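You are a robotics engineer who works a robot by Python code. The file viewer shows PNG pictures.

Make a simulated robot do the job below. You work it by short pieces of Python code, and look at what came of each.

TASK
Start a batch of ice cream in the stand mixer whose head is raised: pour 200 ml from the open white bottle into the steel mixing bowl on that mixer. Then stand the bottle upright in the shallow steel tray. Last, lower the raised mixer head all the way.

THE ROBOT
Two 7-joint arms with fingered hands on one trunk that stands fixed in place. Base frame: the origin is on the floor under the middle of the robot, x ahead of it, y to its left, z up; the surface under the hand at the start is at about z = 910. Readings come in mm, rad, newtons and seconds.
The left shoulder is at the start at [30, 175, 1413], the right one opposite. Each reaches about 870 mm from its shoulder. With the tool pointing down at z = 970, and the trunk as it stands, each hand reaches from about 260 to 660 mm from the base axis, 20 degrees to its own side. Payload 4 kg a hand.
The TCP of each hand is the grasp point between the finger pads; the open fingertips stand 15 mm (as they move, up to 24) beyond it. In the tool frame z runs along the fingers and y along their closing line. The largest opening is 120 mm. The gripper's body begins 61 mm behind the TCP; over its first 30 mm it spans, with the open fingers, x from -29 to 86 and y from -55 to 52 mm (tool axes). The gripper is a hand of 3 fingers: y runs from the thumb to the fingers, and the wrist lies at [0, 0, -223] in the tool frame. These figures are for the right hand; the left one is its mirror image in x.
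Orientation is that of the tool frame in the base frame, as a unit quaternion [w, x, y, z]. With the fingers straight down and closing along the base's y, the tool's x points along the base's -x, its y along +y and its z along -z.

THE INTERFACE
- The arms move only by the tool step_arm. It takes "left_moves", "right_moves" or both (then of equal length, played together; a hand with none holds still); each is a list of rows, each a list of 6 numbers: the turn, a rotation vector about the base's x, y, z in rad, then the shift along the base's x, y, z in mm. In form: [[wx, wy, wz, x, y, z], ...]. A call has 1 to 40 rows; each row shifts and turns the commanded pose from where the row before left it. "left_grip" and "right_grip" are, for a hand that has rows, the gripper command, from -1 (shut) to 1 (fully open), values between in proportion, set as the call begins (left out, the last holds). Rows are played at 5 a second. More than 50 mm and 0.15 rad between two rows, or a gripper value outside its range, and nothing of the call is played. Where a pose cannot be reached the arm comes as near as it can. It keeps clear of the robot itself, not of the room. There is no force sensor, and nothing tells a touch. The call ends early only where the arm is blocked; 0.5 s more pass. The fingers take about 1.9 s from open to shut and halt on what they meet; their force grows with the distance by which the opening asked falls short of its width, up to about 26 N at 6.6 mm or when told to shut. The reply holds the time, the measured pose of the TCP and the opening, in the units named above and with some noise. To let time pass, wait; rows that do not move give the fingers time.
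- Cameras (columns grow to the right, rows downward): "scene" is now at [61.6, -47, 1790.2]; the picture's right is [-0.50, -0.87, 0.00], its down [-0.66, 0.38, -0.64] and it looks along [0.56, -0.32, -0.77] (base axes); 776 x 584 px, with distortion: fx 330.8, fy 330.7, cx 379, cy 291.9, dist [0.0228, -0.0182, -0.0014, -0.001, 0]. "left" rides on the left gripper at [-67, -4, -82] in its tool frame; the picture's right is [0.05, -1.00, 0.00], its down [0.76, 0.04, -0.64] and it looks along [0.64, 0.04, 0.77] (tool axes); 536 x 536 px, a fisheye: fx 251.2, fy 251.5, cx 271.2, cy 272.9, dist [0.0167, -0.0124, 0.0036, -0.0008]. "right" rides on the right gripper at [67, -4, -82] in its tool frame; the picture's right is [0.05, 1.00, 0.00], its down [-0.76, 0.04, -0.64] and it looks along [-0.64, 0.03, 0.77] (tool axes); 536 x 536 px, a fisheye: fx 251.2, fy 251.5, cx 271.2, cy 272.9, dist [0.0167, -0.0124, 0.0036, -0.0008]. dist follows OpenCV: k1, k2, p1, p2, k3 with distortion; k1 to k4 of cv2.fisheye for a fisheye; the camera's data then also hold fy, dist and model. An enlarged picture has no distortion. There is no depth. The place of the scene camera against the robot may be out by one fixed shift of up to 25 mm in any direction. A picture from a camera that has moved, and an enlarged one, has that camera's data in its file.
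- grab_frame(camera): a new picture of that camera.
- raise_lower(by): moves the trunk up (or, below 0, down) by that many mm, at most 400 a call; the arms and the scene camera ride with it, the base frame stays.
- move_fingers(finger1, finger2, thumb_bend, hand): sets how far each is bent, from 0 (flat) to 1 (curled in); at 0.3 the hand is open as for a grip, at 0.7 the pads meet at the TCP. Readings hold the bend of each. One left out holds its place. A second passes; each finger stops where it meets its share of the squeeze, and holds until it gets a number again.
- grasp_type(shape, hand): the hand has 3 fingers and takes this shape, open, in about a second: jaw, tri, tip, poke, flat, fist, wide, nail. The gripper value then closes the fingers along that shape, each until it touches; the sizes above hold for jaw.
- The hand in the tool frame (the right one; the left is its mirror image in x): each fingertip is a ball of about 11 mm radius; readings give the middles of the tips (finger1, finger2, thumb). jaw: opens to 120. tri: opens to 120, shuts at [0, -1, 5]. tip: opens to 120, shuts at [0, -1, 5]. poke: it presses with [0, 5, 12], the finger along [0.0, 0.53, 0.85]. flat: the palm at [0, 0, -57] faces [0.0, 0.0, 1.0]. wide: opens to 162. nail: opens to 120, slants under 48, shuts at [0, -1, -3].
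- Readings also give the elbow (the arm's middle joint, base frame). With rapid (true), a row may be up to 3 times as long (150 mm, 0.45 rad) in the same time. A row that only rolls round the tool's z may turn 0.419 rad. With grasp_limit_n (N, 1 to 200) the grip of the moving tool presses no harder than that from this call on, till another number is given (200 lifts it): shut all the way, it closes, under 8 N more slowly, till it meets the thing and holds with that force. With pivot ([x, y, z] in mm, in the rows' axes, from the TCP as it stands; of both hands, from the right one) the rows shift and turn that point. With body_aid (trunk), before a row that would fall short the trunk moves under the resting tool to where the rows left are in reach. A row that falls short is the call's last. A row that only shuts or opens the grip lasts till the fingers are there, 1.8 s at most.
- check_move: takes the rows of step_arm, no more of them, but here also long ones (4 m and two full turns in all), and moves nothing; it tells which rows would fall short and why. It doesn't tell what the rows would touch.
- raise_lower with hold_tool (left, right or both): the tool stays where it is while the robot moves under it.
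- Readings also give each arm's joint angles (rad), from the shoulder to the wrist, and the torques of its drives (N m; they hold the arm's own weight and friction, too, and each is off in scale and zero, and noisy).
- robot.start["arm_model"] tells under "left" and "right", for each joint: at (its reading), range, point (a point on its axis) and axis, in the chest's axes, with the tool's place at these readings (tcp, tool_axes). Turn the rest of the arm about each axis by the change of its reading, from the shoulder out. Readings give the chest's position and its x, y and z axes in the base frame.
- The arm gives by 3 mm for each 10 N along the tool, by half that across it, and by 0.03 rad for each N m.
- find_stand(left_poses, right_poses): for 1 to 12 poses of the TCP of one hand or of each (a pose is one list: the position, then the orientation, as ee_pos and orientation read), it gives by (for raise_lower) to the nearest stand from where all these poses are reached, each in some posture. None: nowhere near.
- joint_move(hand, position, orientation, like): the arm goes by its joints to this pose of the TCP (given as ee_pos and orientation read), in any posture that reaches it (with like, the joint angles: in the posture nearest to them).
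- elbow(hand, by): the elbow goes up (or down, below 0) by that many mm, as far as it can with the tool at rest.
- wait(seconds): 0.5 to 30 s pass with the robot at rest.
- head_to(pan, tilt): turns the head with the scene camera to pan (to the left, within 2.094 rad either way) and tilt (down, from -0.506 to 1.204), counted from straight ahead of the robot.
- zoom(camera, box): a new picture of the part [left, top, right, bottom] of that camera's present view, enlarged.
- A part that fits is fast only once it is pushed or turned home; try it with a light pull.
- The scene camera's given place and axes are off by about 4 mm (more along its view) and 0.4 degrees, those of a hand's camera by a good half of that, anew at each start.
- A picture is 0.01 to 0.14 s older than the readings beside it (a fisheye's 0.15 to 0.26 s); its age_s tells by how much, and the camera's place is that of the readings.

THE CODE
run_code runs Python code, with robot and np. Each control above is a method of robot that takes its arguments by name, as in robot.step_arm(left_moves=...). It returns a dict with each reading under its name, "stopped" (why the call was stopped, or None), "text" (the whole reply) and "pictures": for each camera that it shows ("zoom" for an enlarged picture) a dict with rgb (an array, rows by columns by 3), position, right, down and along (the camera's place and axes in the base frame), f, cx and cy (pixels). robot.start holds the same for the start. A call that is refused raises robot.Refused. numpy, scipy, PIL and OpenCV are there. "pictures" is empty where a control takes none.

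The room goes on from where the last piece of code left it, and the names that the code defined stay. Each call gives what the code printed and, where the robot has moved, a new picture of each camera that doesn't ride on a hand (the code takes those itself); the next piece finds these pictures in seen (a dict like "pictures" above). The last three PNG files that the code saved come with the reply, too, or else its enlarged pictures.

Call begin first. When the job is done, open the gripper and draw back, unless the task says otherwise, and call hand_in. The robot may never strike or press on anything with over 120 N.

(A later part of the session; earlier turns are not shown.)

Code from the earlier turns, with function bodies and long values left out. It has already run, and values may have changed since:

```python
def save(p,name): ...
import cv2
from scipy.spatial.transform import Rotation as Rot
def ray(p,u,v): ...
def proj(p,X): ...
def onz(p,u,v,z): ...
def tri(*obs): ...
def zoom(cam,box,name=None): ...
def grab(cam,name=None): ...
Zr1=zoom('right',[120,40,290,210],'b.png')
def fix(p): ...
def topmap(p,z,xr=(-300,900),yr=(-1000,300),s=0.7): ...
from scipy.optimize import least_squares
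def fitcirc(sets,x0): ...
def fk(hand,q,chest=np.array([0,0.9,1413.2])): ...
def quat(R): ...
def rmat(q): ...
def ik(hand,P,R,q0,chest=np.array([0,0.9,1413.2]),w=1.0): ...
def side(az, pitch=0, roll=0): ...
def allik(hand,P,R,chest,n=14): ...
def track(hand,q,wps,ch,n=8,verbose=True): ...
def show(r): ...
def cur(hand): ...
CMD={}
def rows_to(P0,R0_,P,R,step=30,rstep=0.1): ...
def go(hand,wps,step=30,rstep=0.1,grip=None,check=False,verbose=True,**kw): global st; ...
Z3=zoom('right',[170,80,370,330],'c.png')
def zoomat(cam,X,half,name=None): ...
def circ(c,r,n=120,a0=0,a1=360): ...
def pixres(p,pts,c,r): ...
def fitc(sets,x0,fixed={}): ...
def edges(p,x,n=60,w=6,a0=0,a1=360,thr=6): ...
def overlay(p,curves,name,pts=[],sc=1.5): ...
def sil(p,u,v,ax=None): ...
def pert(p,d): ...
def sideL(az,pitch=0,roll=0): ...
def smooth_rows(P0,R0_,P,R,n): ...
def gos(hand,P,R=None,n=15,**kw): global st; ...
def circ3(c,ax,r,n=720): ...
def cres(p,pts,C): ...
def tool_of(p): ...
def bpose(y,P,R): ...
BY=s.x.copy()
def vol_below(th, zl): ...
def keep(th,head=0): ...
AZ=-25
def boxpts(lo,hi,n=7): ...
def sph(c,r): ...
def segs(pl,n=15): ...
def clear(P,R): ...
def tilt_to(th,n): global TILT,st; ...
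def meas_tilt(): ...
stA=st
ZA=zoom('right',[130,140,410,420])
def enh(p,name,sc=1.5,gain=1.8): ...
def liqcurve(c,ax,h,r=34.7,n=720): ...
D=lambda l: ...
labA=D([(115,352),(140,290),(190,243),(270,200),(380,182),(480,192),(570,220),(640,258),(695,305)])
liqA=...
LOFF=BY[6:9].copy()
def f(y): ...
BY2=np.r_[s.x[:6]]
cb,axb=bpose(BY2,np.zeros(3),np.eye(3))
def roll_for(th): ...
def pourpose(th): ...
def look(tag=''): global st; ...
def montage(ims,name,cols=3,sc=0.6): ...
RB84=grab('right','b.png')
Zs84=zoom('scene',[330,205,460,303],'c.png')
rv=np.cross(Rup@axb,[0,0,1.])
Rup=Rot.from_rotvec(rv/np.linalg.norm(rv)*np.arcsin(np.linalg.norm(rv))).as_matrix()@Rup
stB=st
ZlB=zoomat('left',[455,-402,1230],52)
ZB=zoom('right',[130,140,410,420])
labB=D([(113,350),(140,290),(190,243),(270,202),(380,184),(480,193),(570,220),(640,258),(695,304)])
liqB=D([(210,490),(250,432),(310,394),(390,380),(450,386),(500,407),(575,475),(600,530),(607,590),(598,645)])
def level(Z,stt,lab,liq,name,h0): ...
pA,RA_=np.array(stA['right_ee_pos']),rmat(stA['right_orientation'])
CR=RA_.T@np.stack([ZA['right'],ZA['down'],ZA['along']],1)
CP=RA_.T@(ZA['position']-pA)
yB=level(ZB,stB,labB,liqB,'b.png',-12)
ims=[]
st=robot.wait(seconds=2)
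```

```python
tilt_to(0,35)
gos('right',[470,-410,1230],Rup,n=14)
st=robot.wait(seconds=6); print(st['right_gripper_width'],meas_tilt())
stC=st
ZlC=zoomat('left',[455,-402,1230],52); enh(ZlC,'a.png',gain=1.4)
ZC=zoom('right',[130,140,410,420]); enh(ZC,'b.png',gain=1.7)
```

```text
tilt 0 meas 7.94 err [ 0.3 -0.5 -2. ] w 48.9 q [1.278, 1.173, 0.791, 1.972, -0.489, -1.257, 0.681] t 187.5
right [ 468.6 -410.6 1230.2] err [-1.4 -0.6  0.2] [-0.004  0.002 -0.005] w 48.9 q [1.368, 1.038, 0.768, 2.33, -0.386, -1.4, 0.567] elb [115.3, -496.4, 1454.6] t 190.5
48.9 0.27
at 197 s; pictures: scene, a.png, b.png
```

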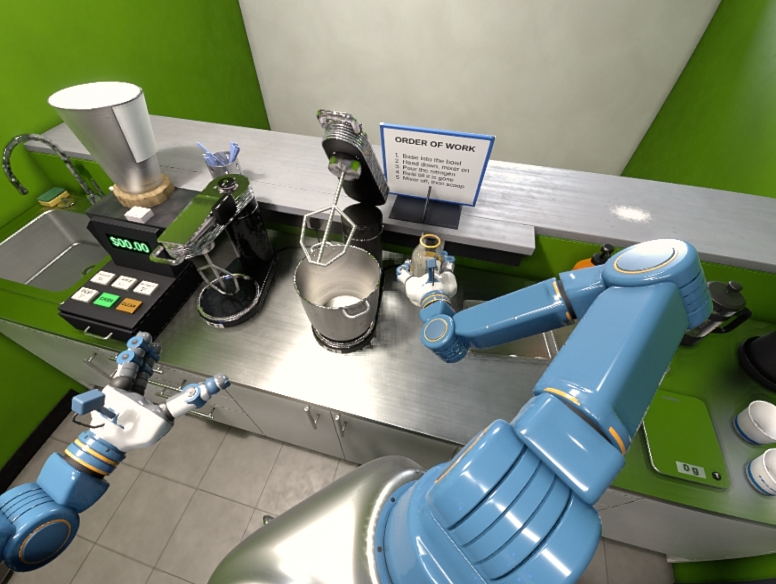

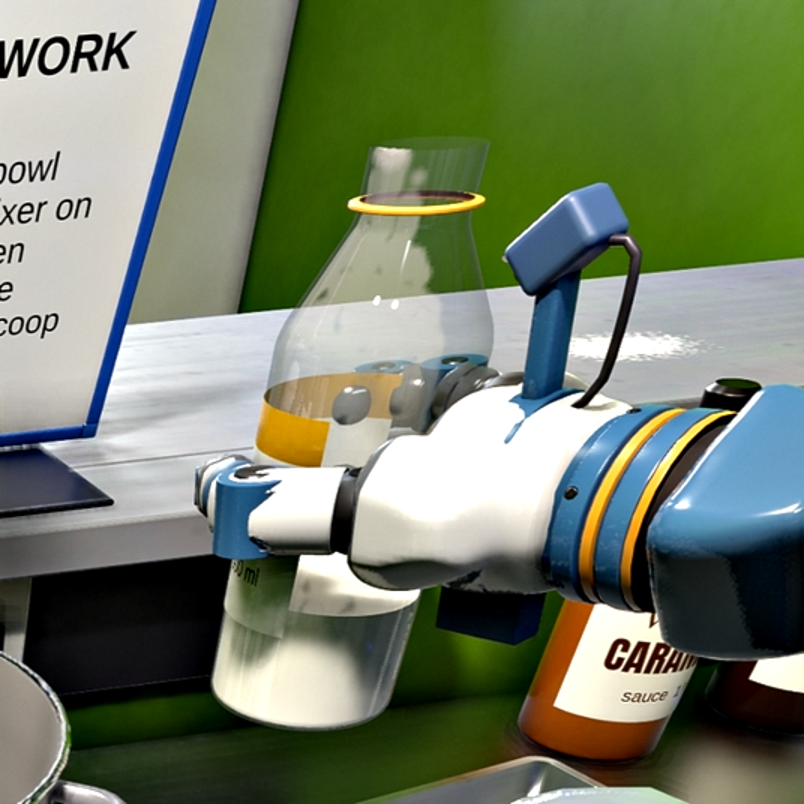

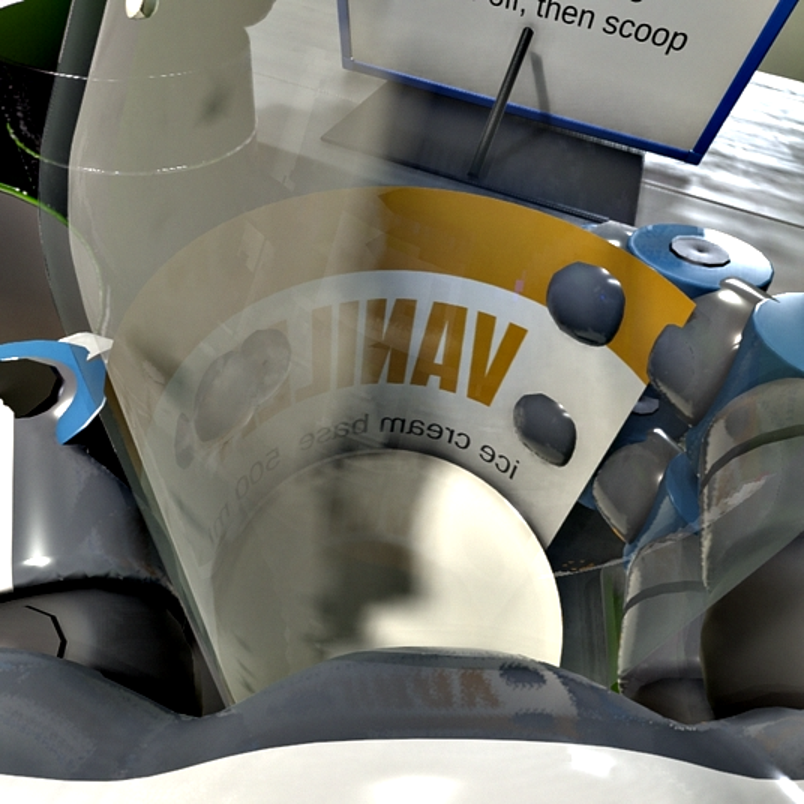

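```python
labC=D([(109,350),(137,290),(190,243),(270,204),(380,186),(480,194),(570,220),(640,257),(694,303)])
liqC=D([(230,545),(270,488),(320,459),(385,448),(440,457),(490,485),(530,527),(555,580),(563,630)])
yC=level(ZC,stC,labC,liqC,'b.png',-35)
print('poured',(17.7-yC[5])*np.pi*34.7**2/1000)
p_,R_=np.array(stC['right_ee_pos']),rmat(stC['right_orientation'])
ringLC=D([(348,205),(375,195),(420,191),(460,192),(485,201),(460,210),(420,215),(375,213)])
botLC=D([(213,695),(240,716),(290,728),(340,729),(375,718)])
liqLC=D([(292,610),(320,615),(360,615),(395,610),(415,602)])
labLC=D([(264,398),(285,412),(310,418),(328,421),(290,381),(340,374)])
def f(y):
    c,ax=bpose(y,p_,R_); pl=pert(ZlC,np.r_[y[6:9],0,0,0])
    return np.concatenate([cres(pl,ringLC,circ3(c+ax*95,ax,21)),cres(pl,botLC,circ3(c+ax*BY[9],ax,33)),cres(pl,labLC,circ3(c+ax*34.4,ax,35.6)),cres(pl,liqLC,liqcurve(c,ax,y[5])),(y[:5]-yC[:5])/np.array([.5,.5,.5,.01,.01]),(y[6:9]-LOFF)/2])
s=least_squares(f,np.r_[yC,LOFF],loss='soft_l1');print(s.x,s.fun.round(1)); print('poured',(17.7-s.x[5])*np.pi*34.7**2/1000)
c,ax=bpose(s.x,p_,R_)
overlay(pert(ZlC,np.r_[s.x[6:9],0,0,0]),[circ3(c+ax*h,ax,r,80) for h,r in [(95,21),(34.4,35.6),(BY[9],33)]]+[liqcurve(c,ax,s.x[5],n=100)],'a.png')
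```

```text
[ -3.932   0.776 -27.356   0.057  -0.122 -33.998] [ 0.2  1.8 -0.3 -0.7 -1.  -0.4  0.8  1.  -0.3 -1.   0.9  0.1 -0.3  0.2 -0.3 -0.1 -0.1  0.5  0.3 -0.7 -3.5 -2.1  0.2]
poured 195.56189922960104
[ -4.025   0.809 -27.353   0.057  -0.109 -33.644  -2.857  -2.945   3.121] [-0.1 -0.1  0.5  0.7 -0.7  0.6  1.8  1.1  1.6 -0.2 -1.  -0.   1.   0.4 -0.5 -0.9 -0.8 -0.5 -0.6 -0.3  0.2 -0.4  0.   1.  -0.2  0.1  0.  -0.1  1.4
  0.2  0.3  1. ]
poured 194.22116370813592
at 197 s; pictures: b.png, a.png
```

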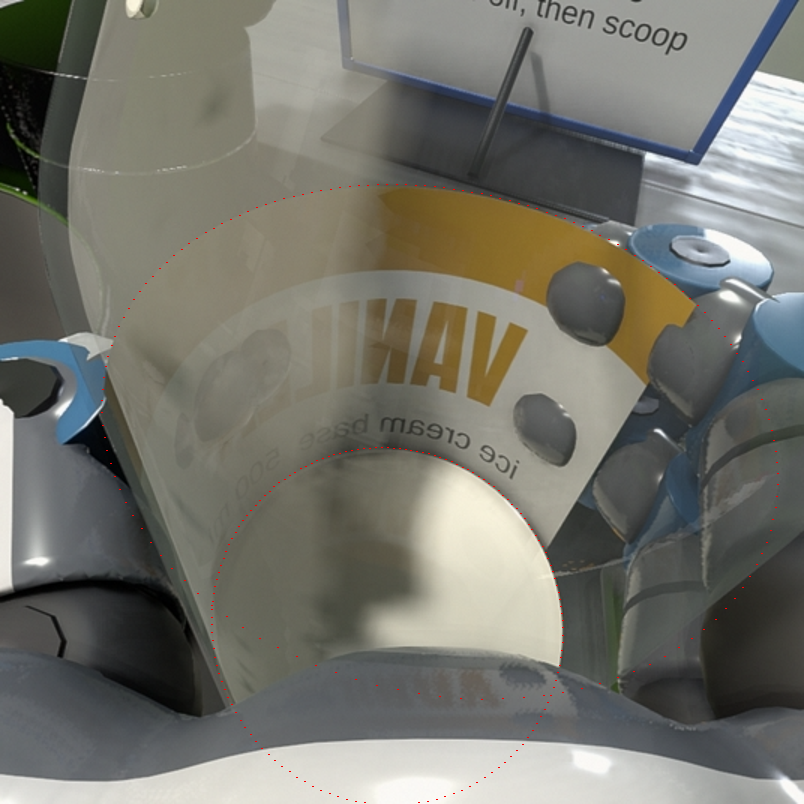

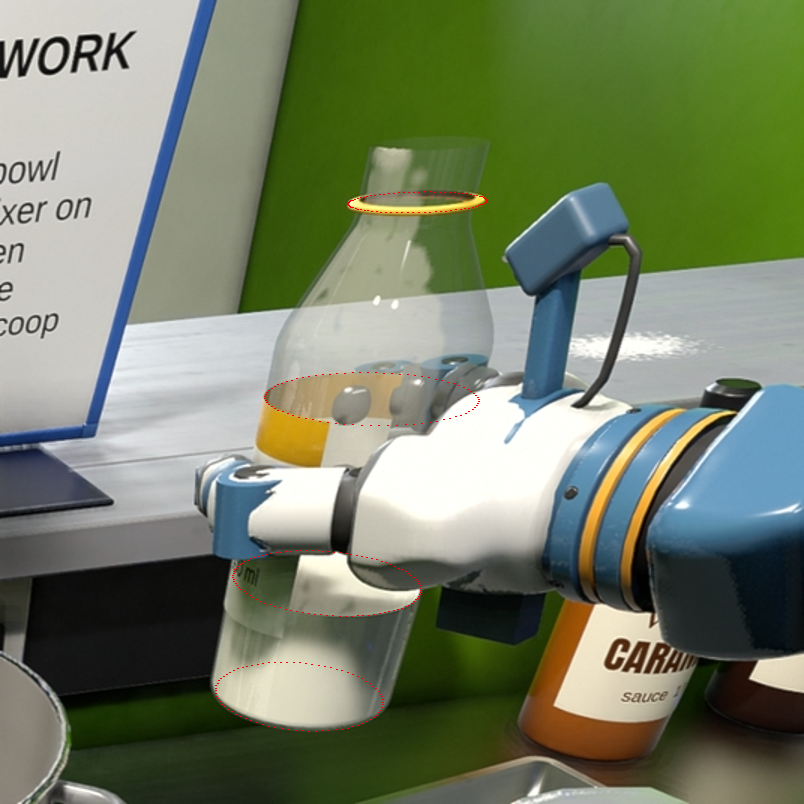

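```python
gos('right',*pourpose(0),n=14); TILT=0
tilt_to(72,32); tilt_to(86,20)
st=robot.wait(seconds=1)
tilt_to(88.3,14)
ims=[]
for i in range(6):
    z=zoom('scene',[320,220,400,320]); ims.append(np.asarray(z['rgb'])); print(st['clock'],meas_tilt(),st['right_gripper_width'])
    st=robot.wait(seconds=1)
montage(ims,'a.png')
tilt_to(76,10); st=robot.wait(seconds=2)
tilt_to(0,35)
gos('right',[470,-410,1230],Rup,n=14)
st=robot.wait(seconds=6); print(st['right_gripper_width'],meas_tilt())
stD=st
ZlD=zoomat('left',[455,-402,1230],52); enh(ZlD,'b.png',gain=1.4)
ZD=zoom('right',[130,140,410,420]); enh(ZD,'c.png',gain=1.7)
```

```text
right [ 548.8 -451.4 1220.5] err [-1.6 -1.6 -2.1] [-0.     0.006 -0.007] w 49.0 q [1.278, 1.162, 0.787, 1.979, -0.48, -1.257, 0.688] elb [147.0, -487.2, 1417.2] t 199.8
tilt 72 meas 72.54 err [-2.5 -0.2 -1.3] w 48.8 q [0.873, 1.004, 0.433, 2.0, -0.255, -1.454, -0.386] t 206.7
tilt 86 meas 86.36 err [-1.3  0.6 -0.8] w 47.4 q [0.778, 0.977, 0.37, 2.009, -0.19, -1.478, -0.588] t 210.9
tilt 88.3 meas 88.69 err [ 0.8 -1.5 -1.4] w 47.4 q [0.763, 0.974, 0.358, 2.007, -0.178, -1.478, -0.621] t 215.3
215.3 88.69 47.4
216.6 88.69 47.4
217.9 88.69 47.4
219.3 88.69 47.4
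220.6 88.69 47.4
221.9 88.69 47.4
tilt 76 meas 76.15 err [-0.9 -1.8 -1.2] w 47.4 q [0.853, 0.991, 0.426, 2.007, -0.237, -1.461, -0.447] t 226.6
tilt 0 meas 7.8 err [-1.4 -0.8 -0.4] w 47.1 q [1.283, 1.173, 0.791, 1.974, -0.492, -1.253, 0.684] t 236.2
right [ 467.9 -411.6 1229.5] err [-2.1 -1.6 -0.5] [-0.003  0.001 -0.004] w 46.2 q [1.374, 1.044, 0.766, 2.328, -0.393, -1.398, 0.569] elb [116.3, -493.9, 1453.3] t 239.3
46.2 0.13
at 245 s; pictures: scene, a.png, b.png, c.png
```

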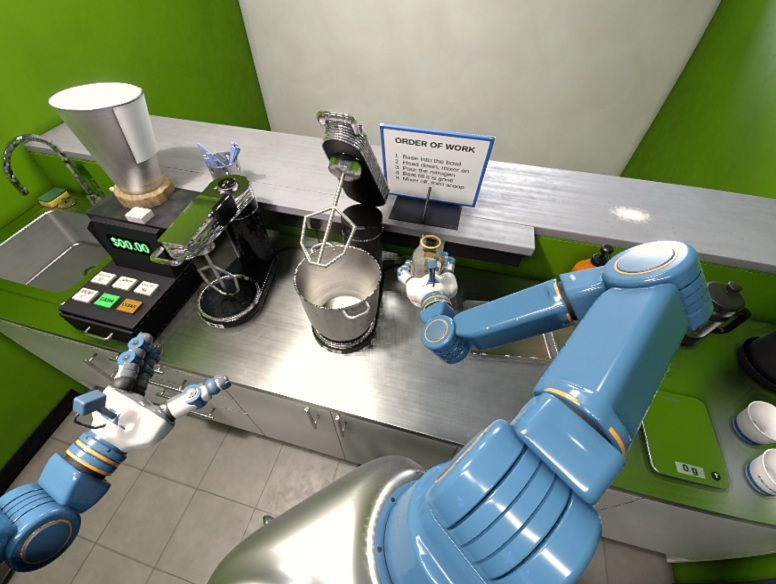

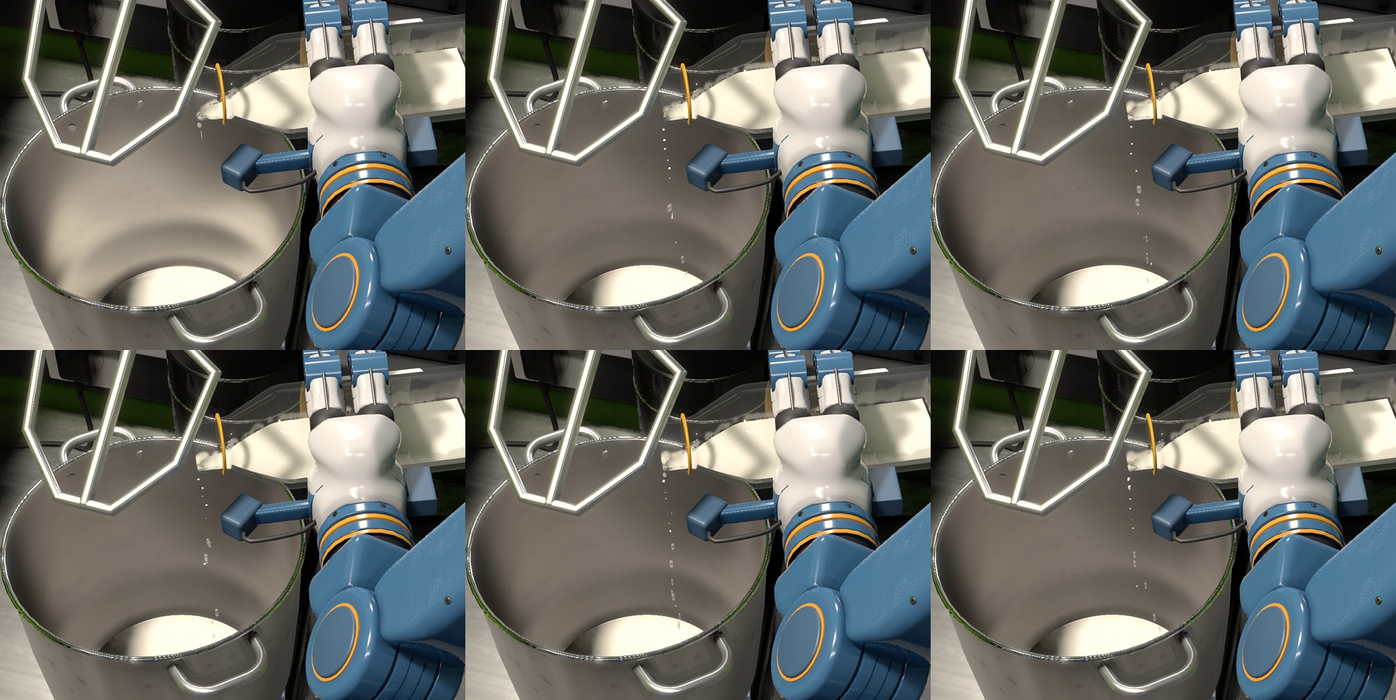

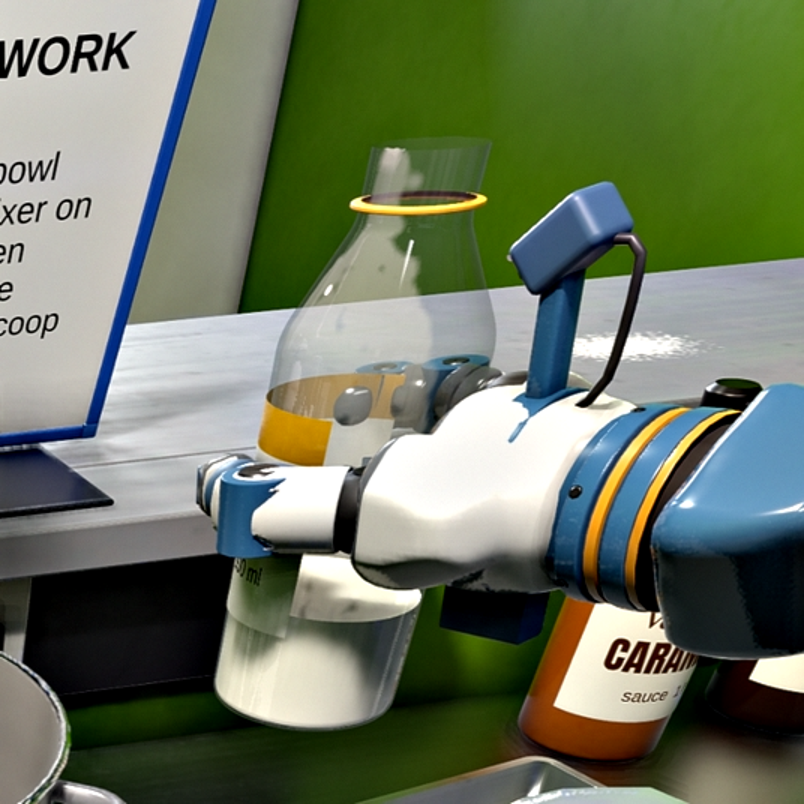

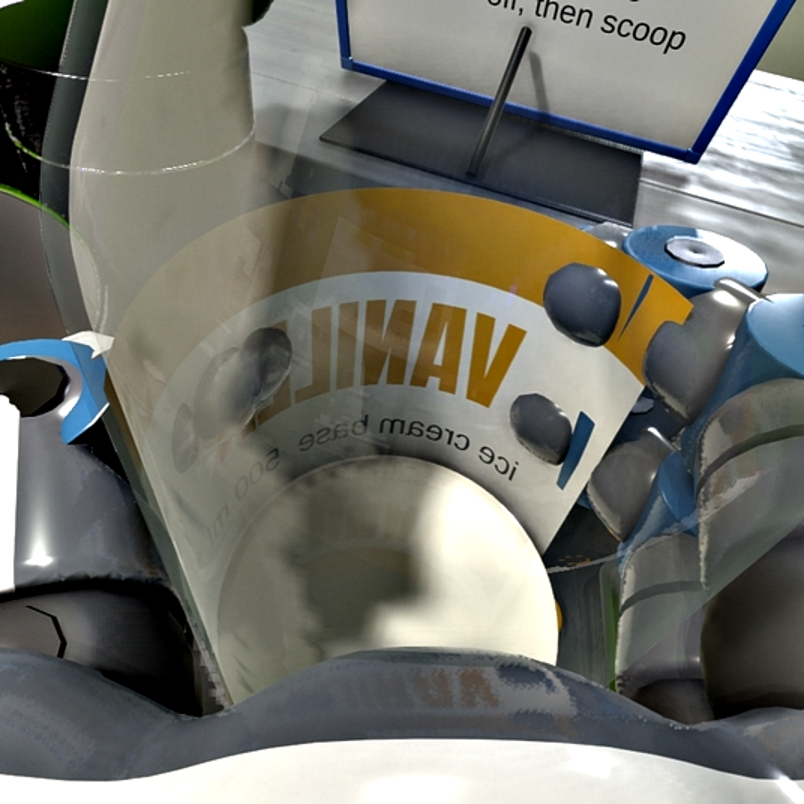

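```python
labD=D([(109,350),(137,290),(190,244),(270,205),(380,187),(480,195),(570,220),(640,257),(690,302)])
liqD=D([(232,556),(272,497),(320,467),(385,456),(440,465),(490,494),(530,540),(552,590),(558,635)])
yD=level(ZD,stD,labD,liqD,'b.png',-35)
print('poured',(17.7-yD[5])*np.pi*34.7**2/1000)
st=robot.step_arm(right_moves=[[0]*6]*3,right_grip=-1,grasp_limit_n=14); print(st['right_gripper_width'])
Zt=zoom('left',[355,215,475,335],'a.png')
# tray corners from earlier views
print('FL',tri((Z3,345,269),(Zr1,365,394)),'BL',tri((Z3,390,226),(Zr1,320,475)))
topmap(Zr1,938,xr=(100,600),yr=(-900,-400),s=1.6).save('c.png')
```

```text
[ -4.225   0.678 -26.876   0.049  -0.122 -37.514] [ 0.2  2.2 -0.2 -0.7 -1.  -0.6  1.2  1.6 -0.8 -1.   0.4  0.4 -0.4  0.3 -0.2 -0.4  0.1  0.5 -0.  -0.9 -2.5 -3.9  0.2]
poured 208.861548651486
46.6
FL (array([ 329.8, -510.2,  945. ]), [1.4, 1.4]) BL (array([ 477.2, -613.7,  944.6]), [2.1, 2.1])
at 246 s; pictures: scene, b.png, a.png, c.png
```

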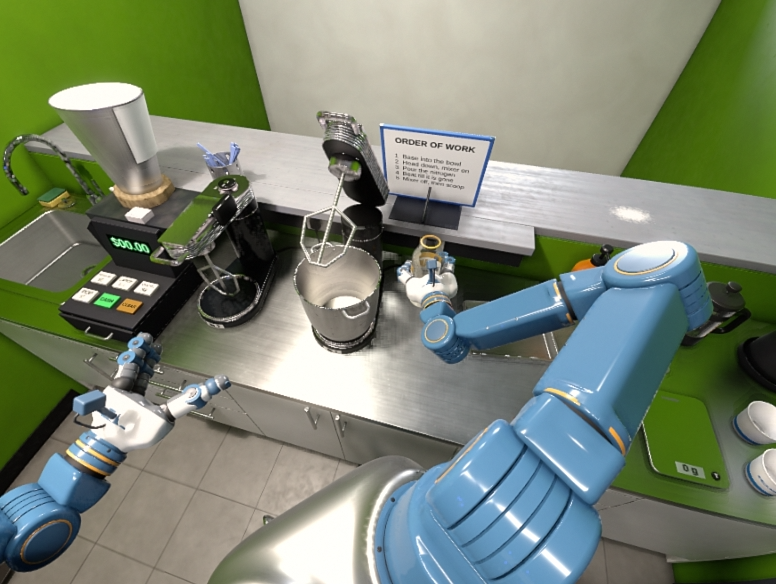

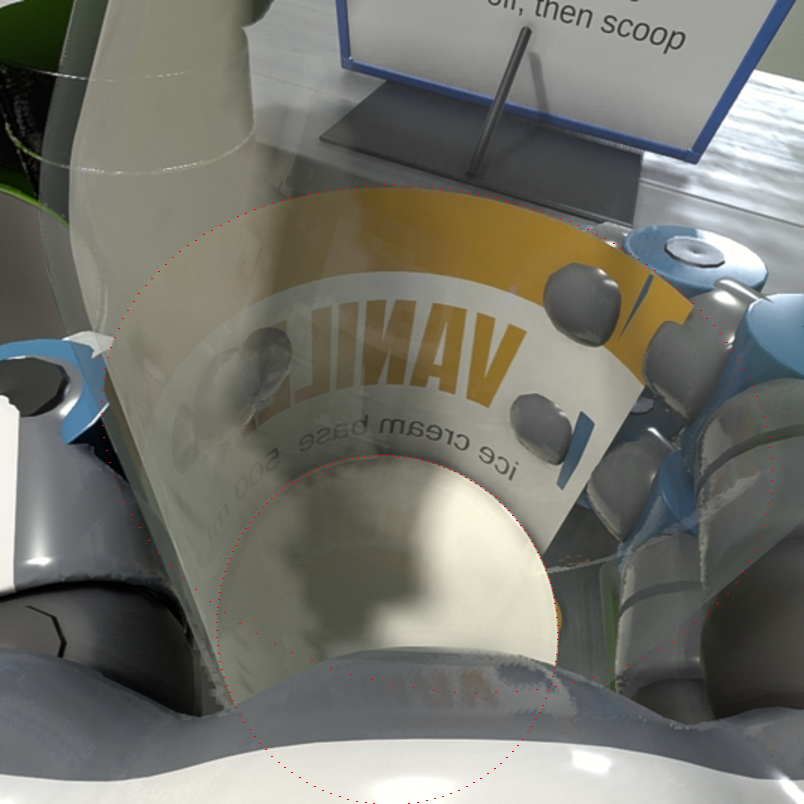

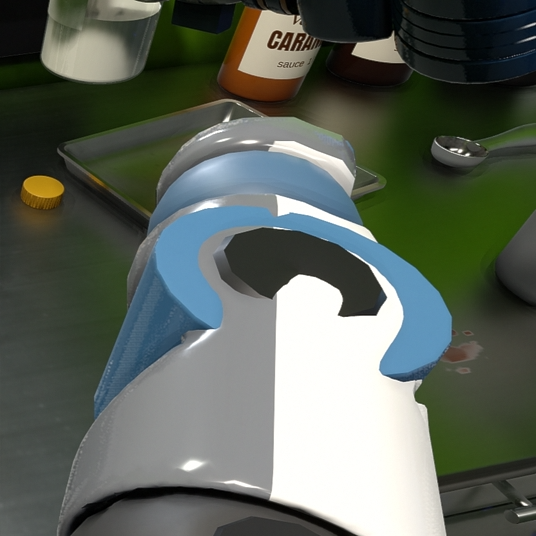

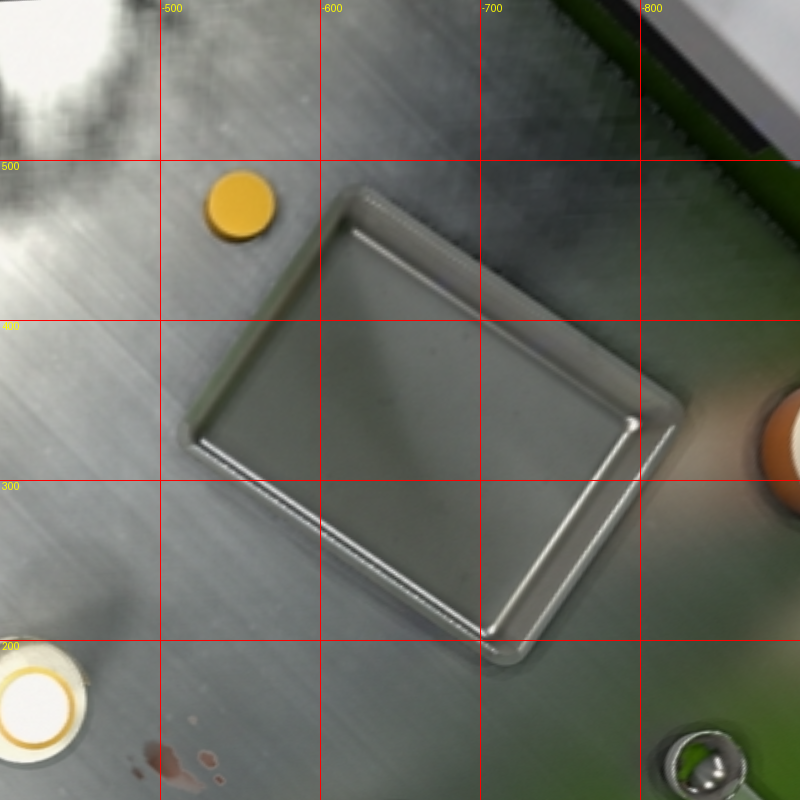

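```python
p_,R_=np.array(stD['right_ee_pos']),rmat(stD['right_orientation'])
def boxedges(lo,hi):
    import itertools
    V=np.array(list(itertools.product(*zip(lo,hi))),float); E=[]
    for i in range(8):
        for j in range(i):
            if (V[i]!=V[j]).sum()==1: E.append(np.linspace(V[i],V[j],20))
    return np.vstack(E)
B=boxedges([-52,-15,-108],[-30,15,-72])
overlay(pert(ZlD,np.r_[LOFF,0,0,0]),[B@R_.T+p_],'a.png')
ringLD=D([(350,205),(377,195),(421,191),(461,192),(487,201),(461,210),(421,215),(377,213)])
botLD=D([(216,695),(243,716),(292,728),(342,729),(378,717)])
liqLD=D([(291,615),(320,621),(360,621),(395,616),(417,606)])
labLD=D([(267,398),(287,412),(312,418),(331,421),(292,381),(342,374)])
def f(y):
    c,ax=bpose(y,p_,R_); pl=pert(ZlD,np.r_[y[6:9],0,0,0])
    return np.concatenate([cres(pl,ringLD,circ3(c+ax*95,ax,21)),cres(pl,botLD,circ3(c+ax*BY[9],ax,33)),cres(pl,labLD,circ3(c+ax*34.4,ax,35.6)),cres(pl,liqLD,liqcurve(c,ax,y[5])),(y[:5]-yD[:5])/np.array([.5,.5,.5,.01,.01]),(y[6:9]-LOFF)/2])
s=least_squares(f,np.r_[yD,LOFF],loss='soft_l1');print(s.x); print('poured (left cam)',(17.7-s.x[5])*np.pi*34.7**2/1000)
BY3=(s.x[:6]+yD)/2
P84,R84=tool_of(RB84)
overlay(fix(Zs84),[B@R84.T+P84,np.array([[67,-4,-82.]])@R84.T+P84,boxedges([-32,-5,-61],[32,5,-60])@R84.T+P84],'b.png')
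```

```text
[ -4.29    0.72  -26.902   0.051  -0.107 -36.026  -2.38   -3.037   2.159]
poured (left cam) 203.23421565978896
at 246 s; pictures: a.png, b.png
```

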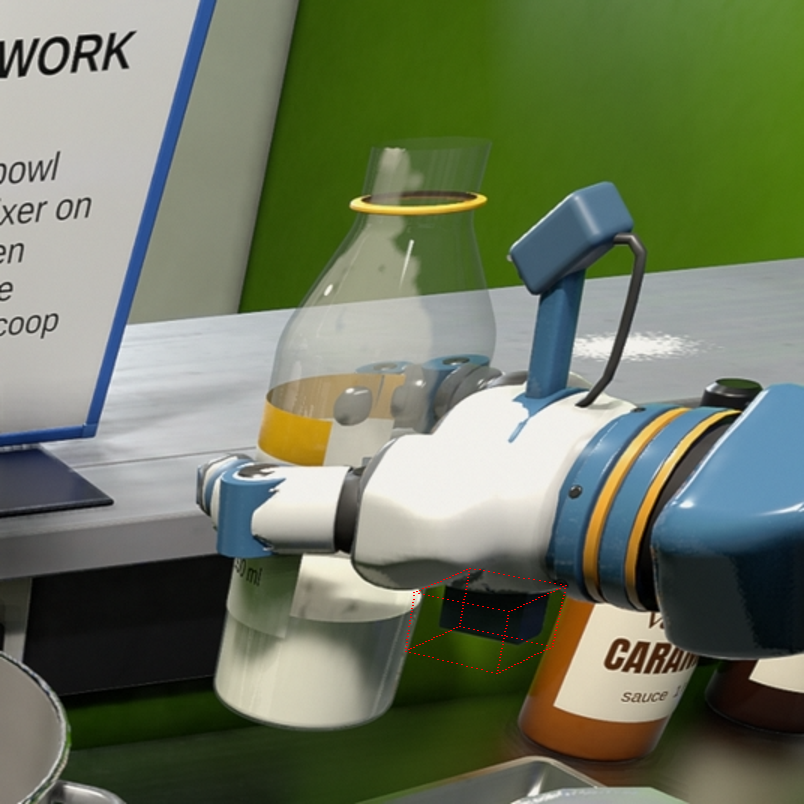

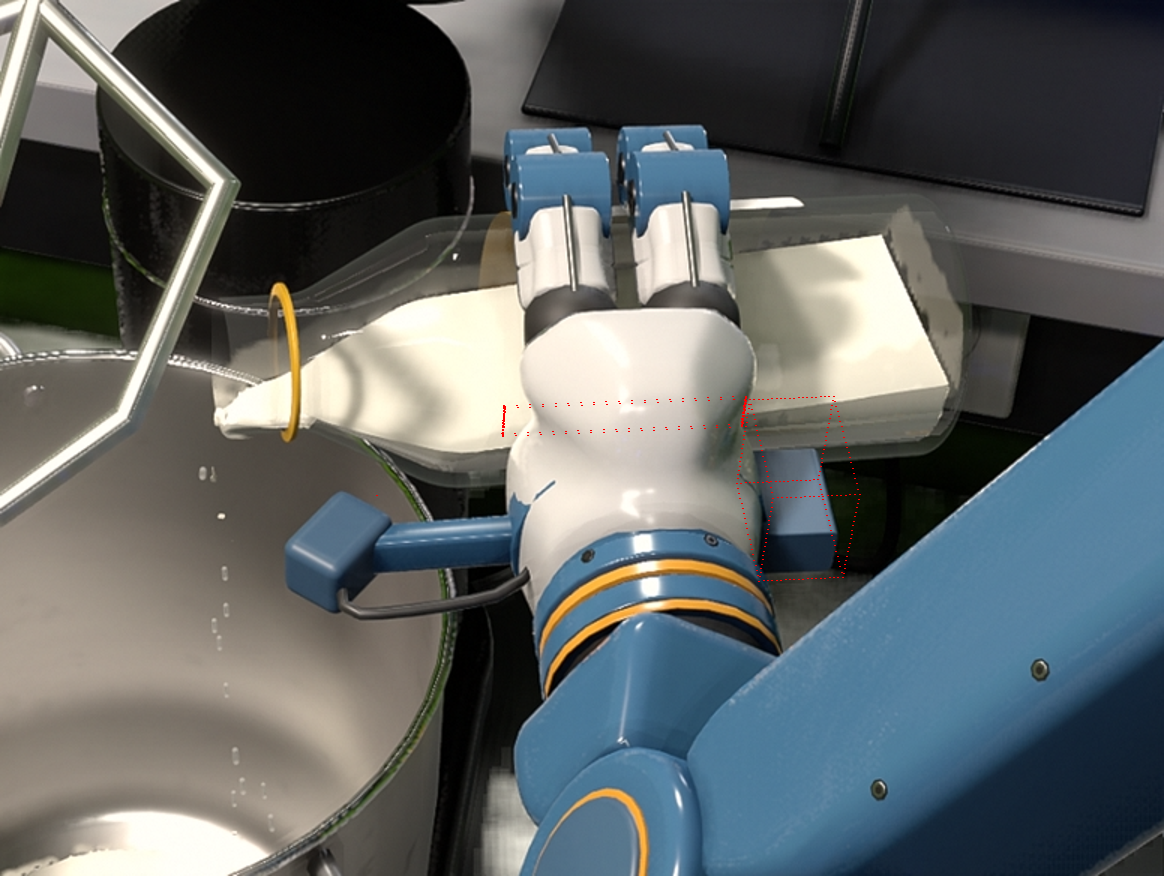

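```python
cb,axb=bpose(BY3,np.zeros(3),np.eye(3))
def upright(az):
    R=side(az); rv=np.cross(R@axb,[0,0,1.]); return Rot.from_rotvec(rv/np.linalg.norm(rv)*np.arcsin(np.linalg.norm(rv))).as_matrix()@R
Rt=upright(-35); TC=np.array([332,-662.])
def traypose(dz): return np.r_[TC,999.6+dz]-Rt@cb
go('right',[(traypose(100),Rt),(traypose(0),Rt)],check=True)
go('left',[([400,60,1300],sideL(-78))],check=True)
```

```text
15 every row is in reach
right fingertips at the last pose, as now bent (base frame): [[340.0, -707.0, 1016.0], [336.0, -706.0, 985.0], [375.0, -650.0, 997.0]]
5 every row is in reach
left fingertips at the last pose, as now bent (base frame): [[470.0, 70.0, 1315.0], [470.0, 70.0, 1285.0], [330.0, 42.0, 1300.0]]
at 246 s; pictures: scene
```

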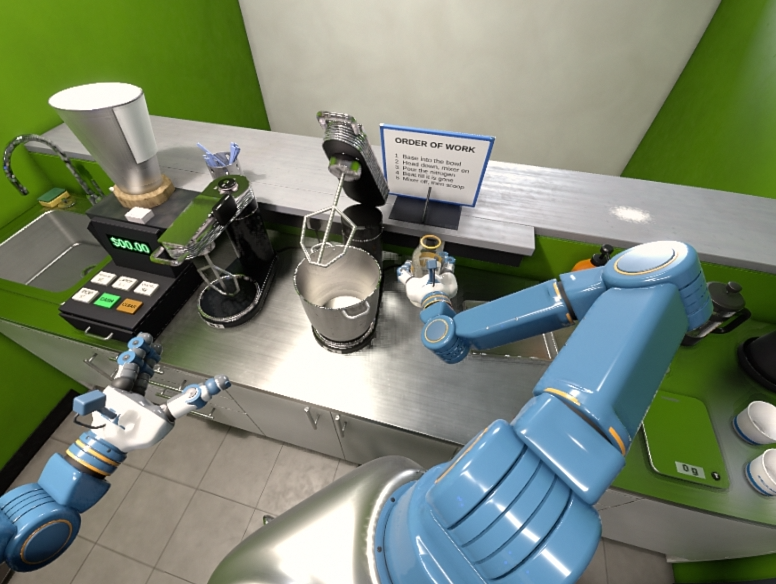

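```python
gos('right',traypose(100),Rt,n=24)
gos('left',[400,60,1300],sideL(-78),n=10)
gos('right',traypose(22),Rt,n=12)
st=robot.wait(seconds=1)
ZlE=zoomat('left',[310,-640,1000],45,'a.png')
RE=grab('right','b.png'); ZE=zoom('right',[130,140,410,420])
ZsE=zoom('scene',[440,260,580,365],'c.png')
```

```text
right [ 351.9 -677.6 1100. ] err [-2.9 -0.7 -0.7] [-0.    -0.002 -0.001] w 46.2 q [1.672, 1.223, 0.572, 1.6, -0.934, -1.021, 1.187] elb [19.0, -507.3, 1389.0] t 251.2
left [ 400.4   60.3 1299.9] err [ 0.4  0.3 -0.1] [0.003 0.003 0.004] w 119.9 q [0.709, 0.801, 0.349, 2.183, -1.948, -1.047, 1.777] elb [236.6, 398.1, 1559.8] t 253.5
right [ 352.7 -677.3 1022.2] err [-2.1 -0.4 -0.5] [-0.002 -0.002  0.001] w 46.2 q [1.609, 1.438, 0.513, 1.328, -1.031, -1.033, 1.272] elb [36.1, -493.8, 1317.1] t 256.2
at 257 s; pictures: scene, a.png, b.png, c.png
```

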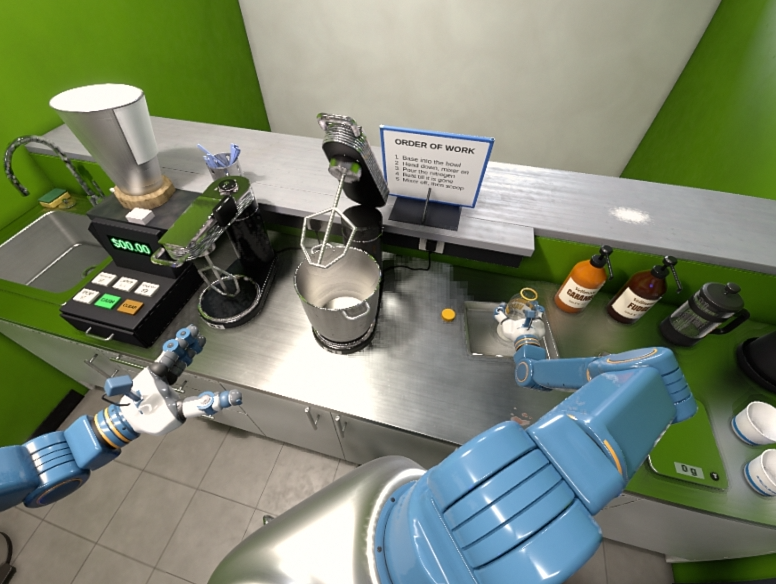

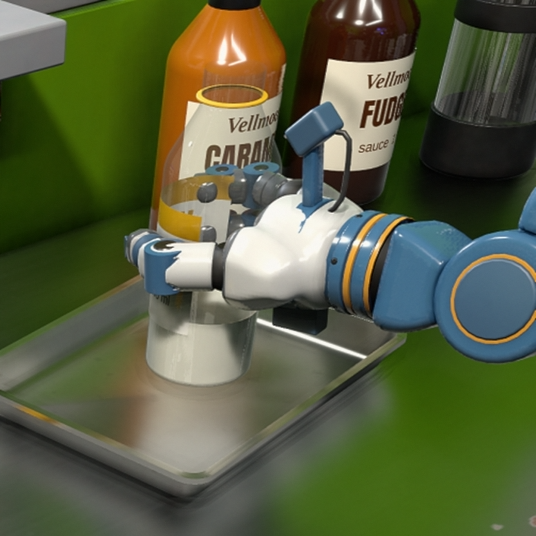

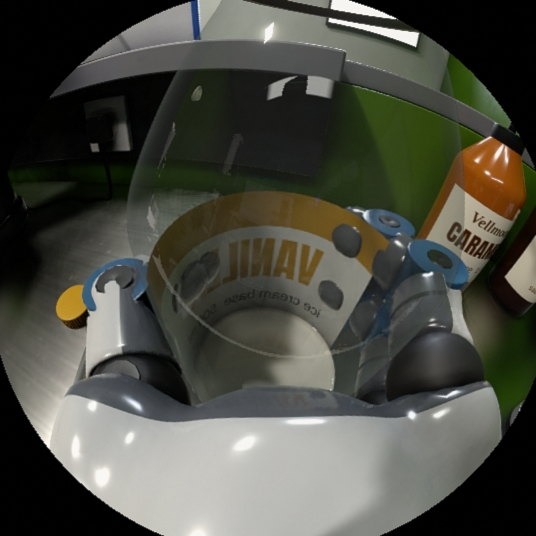

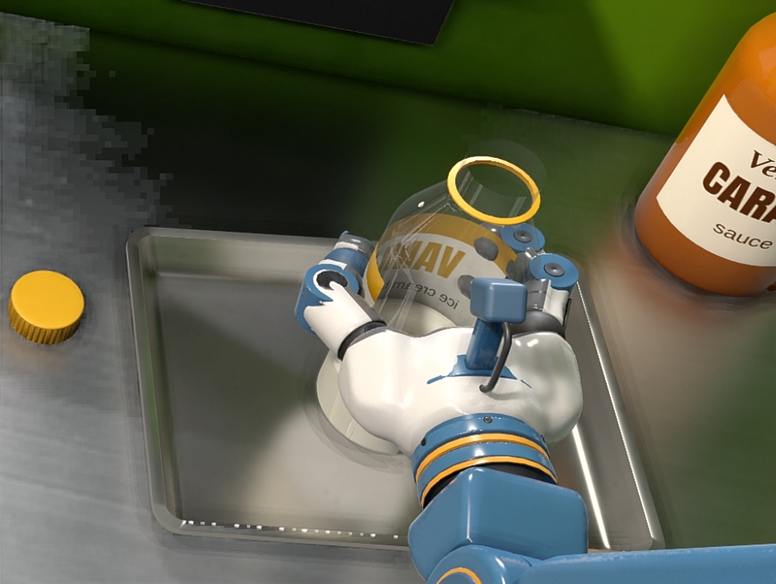

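```python
def labshift(Z,ref):
    a=cv2.cvtColor(np.asarray(ref['rgb']).astype(np.uint8),cv2.COLOR_RGB2GRAY)[190:290,200:335].astype(np.float32)
    b=cv2.cvtColor(np.asarray(Z['rgb']).astype(np.uint8),cv2.COLOR_RGB2GRAY)[170:310,180:355].astype(np.float32)
    m=cv2.matchTemplate(b,a,cv2.TM_CCOEFF_NORMED); j,i=np.unravel_index(m.argmax(),m.shape)
    def sub(v): return 0.5*(v[0]-v[2])/(v[0]-2*v[1]+v[2])
    return round(i-20+sub(m[j,i-1:i+2]),2),round(j-20+sub(m[j-1:j+2,i]),2)
for dz in (10,7,5,3,1.5,0,-1.5,-3):
    go('right',[(traypose(dz),Rt)],step=4,verbose=False); st=robot.wait(seconds=0.5)
    Z=zoom('right',[130,140,410,420]); sh=labshift(Z,ZE)
    print(dz,round(st['right_ee_pos'][2]-traypose(0)[2],1),sh,st['right_joint torques'])
    if abs(sh[1])>1.2: break
ZlF=zoomat('left',[310,-640,980],40,'a.png')
```

```text
10 9.2 (np.float64(0.03), np.float64(-0.05)) [-0.28, -12.34, 5.08, -0.97, -0.2, -1.69, 0.11]
7 7.0 (np.float64(-0.06), np.float64(0.63)) [-0.18, -12.14, 4.98, -0.82, -0.2, -1.68, 0.08]
5 4.7 (np.float64(-0.06), np.float64(0.65)) [-0.31, -12.12, 4.83, -0.8, -0.17, -1.71, 0.1]
3 3.9 (np.float64(0.13), np.float64(-0.66)) [0.09, -10.63, 3.14, -0.14, 0.07, -0.55, 0.05]
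1.5 3.7 (np.float64(0.3), np.float64(-0.91)) [0.17, -9.97, 2.24, -0.24, 0.09, -0.17, 0.08]
0 3.5 (np.float64(0.41), np.float64(-1.14)) [0.32, -8.66, 0.98, 0.32, 0.2, 0.6, 0.05]
-1.5 4.1 (np.float64(0.45), np.float64(-1.54)) [0.76, -7.49, -0.05, 0.08, 0.34, 1.1, 0.04]
at 265 s; pictures: scene, a.png
```

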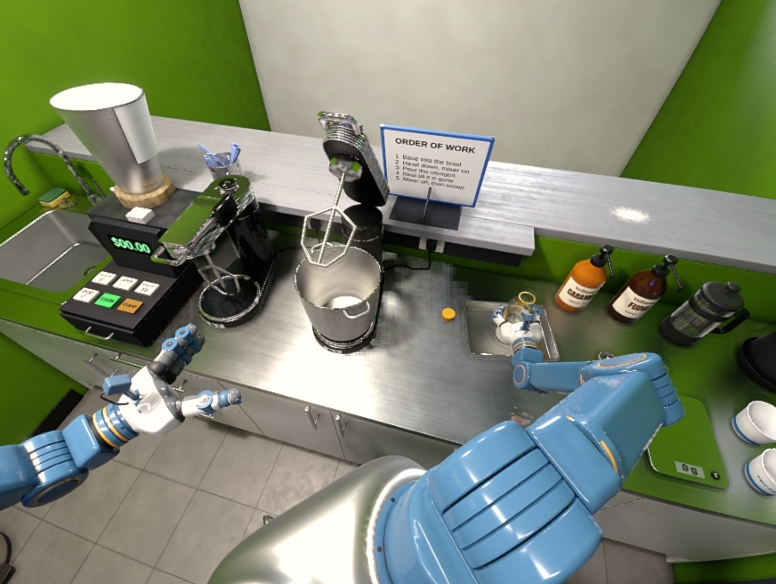

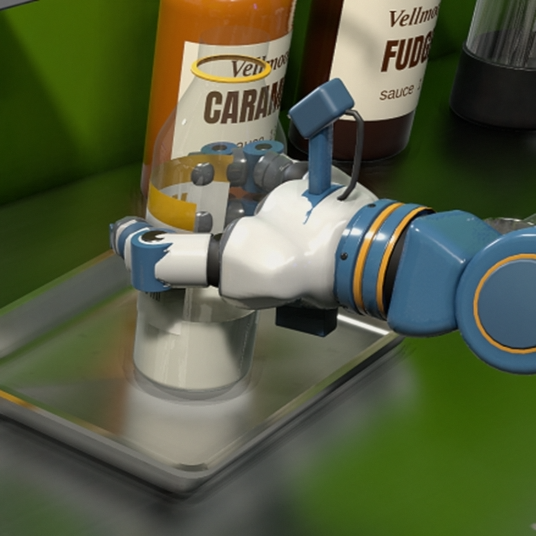

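```python
go('right',[(traypose(3),Rt)],step=4)
for g in (-0.15,0.05,0.35,1.0):
    st=robot.step_arm(right_moves=[[0]*6]*3,right_grip=g); print(g,st['right_gripper_width'],st['right_joint torques'])
st=robot.wait(seconds=1)
RG=grab('right','b.png')
ZlG=zoomat('left',[310,-640,990],42,'a.png')
```

```text
right [ 353.6 -677.7 1005.2] err [-1.2 -0.8  1.5] [ 0.     0.001 -0.001] w 46.5 q [1.602, 1.484, 0.517, 1.271, -1.054, -1.023, 1.288] elb [35.8, -492.8, 1298.5] t 265.5
-0.15 50.3 [-0.1, -10.78, 3.42, -0.25, -0.05, -0.76, 0.04]
0.05 63.3 [-0.16, -11.36, 4.45, -0.46, -0.05, -1.12, 0.09]
0.35 79.7 [-0.07, -11.4, 4.27, -0.62, -0.11, -1.22, 0.08]
1.0 118.8 [-0.17, -11.45, 4.21, -0.68, -0.12, -1.21, 0.08]
at 272 s; pictures: scene, b.png, a.png
```

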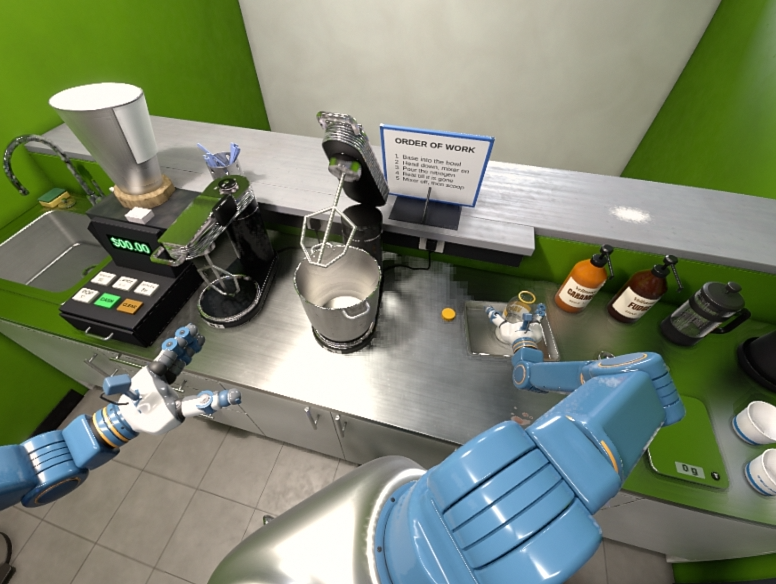

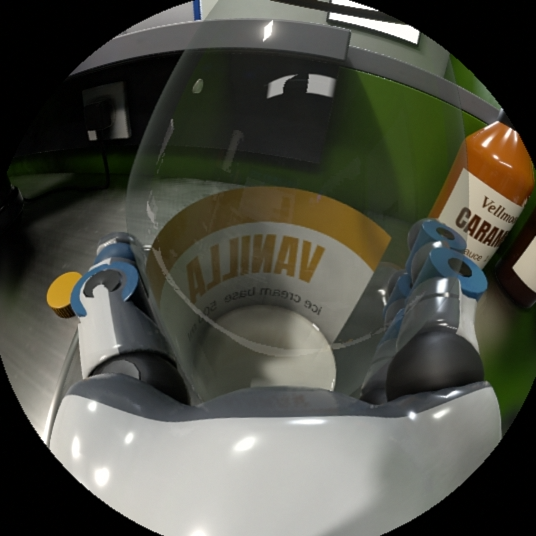

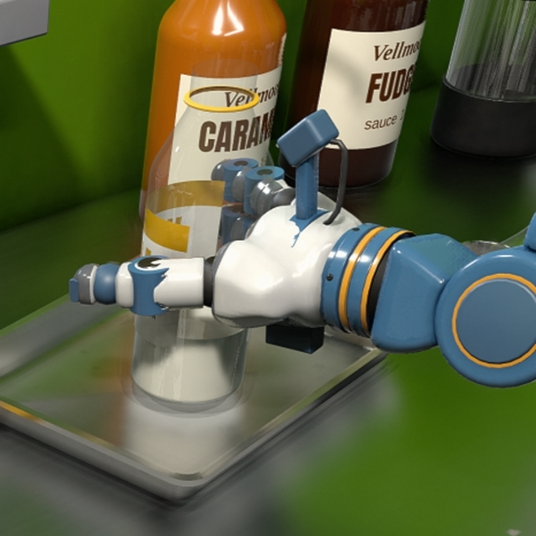

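```python
P,Rc=CMD['right']; zt=Rt[:,2]
go('right',[(P-zt*30,None)],step=8)
go('right',[(P-zt*110+[0,0,25],None)],step=16)
st=robot.wait(seconds=1)
RH=grab('right','a.png')
ZH=zoomat('right',[*TC,1000],75,'b.png')
ZlH=zoomat('left',[*TC,1010],36,'c.png')
```

```text
right [ 329.1 -659.4 1007.3] err [-1.3  0.4  0.2] [-0.001  0.001 -0.002] w 118.8 q [1.656, 1.456, 0.499, 1.384, -1.058, -1.079, 1.241] elb [16.3, -493.1, 1309.0] t 273.3
right [ 264.2 -613.7 1041.3] err [-1.2  0.3  0.1] [0.001 0.003 0.002] w 118.8 q [1.812, 1.326, 0.454, 1.719, -1.089, -1.213, 1.136] elb [-34.1, -496.2, 1353.2] t 274.9
at 276 s; pictures: scene, a.png, b.png, c.png
```

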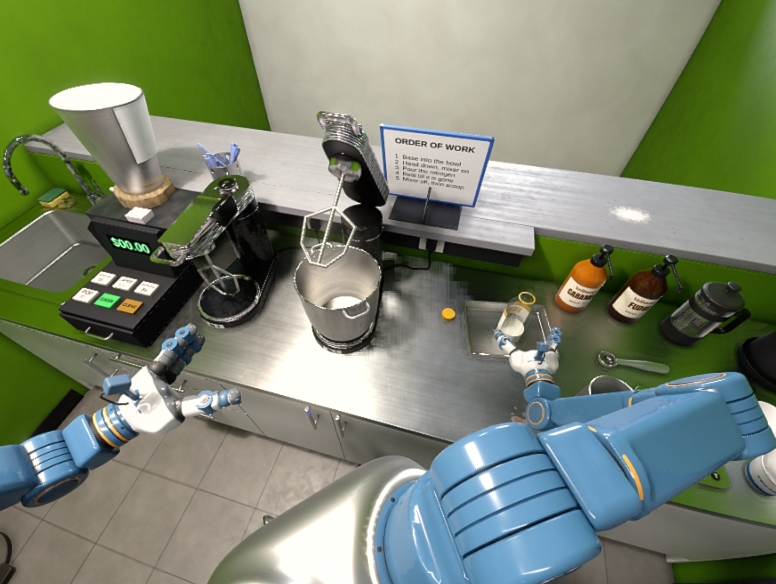

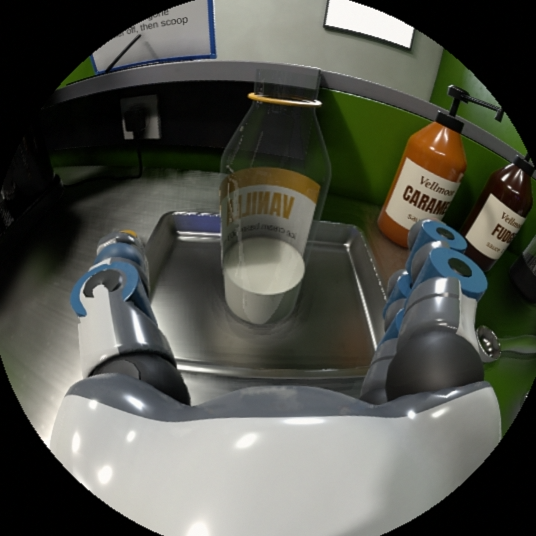

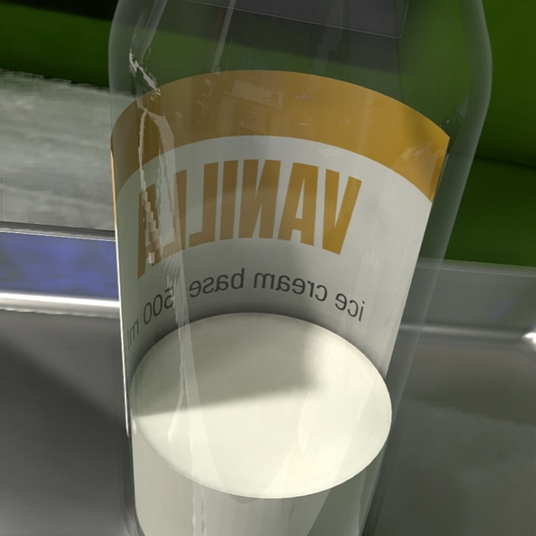

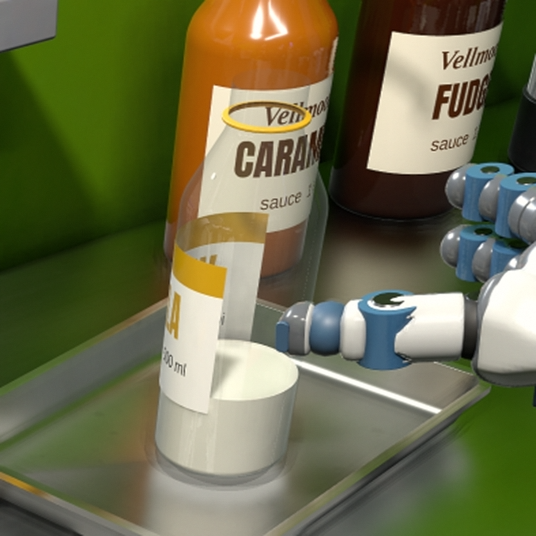

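```python
lq=[(131,405),(150,355),(200,321),(260,312),(320,327),(370,365),(392,415),(370,463),(320,490),(260,497),(200,484),(150,448)]
x,res=fitc([(ZH,lq)],[*TC,968,34.7],{3:34.7}); e=edges(ZH,x,w=3,thr=4); x,res=fitc([(ZH,e)],x,{3:34.7})
xl,res=fitc([(ZH,[(112,135),(150,92),(200,75),(260,70),(330,78),(400,102),(447,135)])],[*x[:2],1038,35.6],{0:x[0],1:x[1],3:35.6}); print(x,xl,res)
print('poured',(xl[2]-x[2]-16.6)*3.783)
go('right',[([280,-600,1180],None),([380,-560,1380],side(20))],check=True)
```

```text
[ 329.128 -661.021  967.399   34.7  ] [ 329.128 -661.021 1037.987   35.6  ] [ 0.569 -0.759 -0.36  -0.054  0.178  0.225  0.606]
poured 204.23415564980536
15 every row is in reach
right fingertips at the last pose, as now bent (base frame): [[407.0, -625.0, 1395.0], [407.0, -625.0, 1365.0], [357.0, -492.0, 1380.0]]
at 276 s; pictures: scene
```

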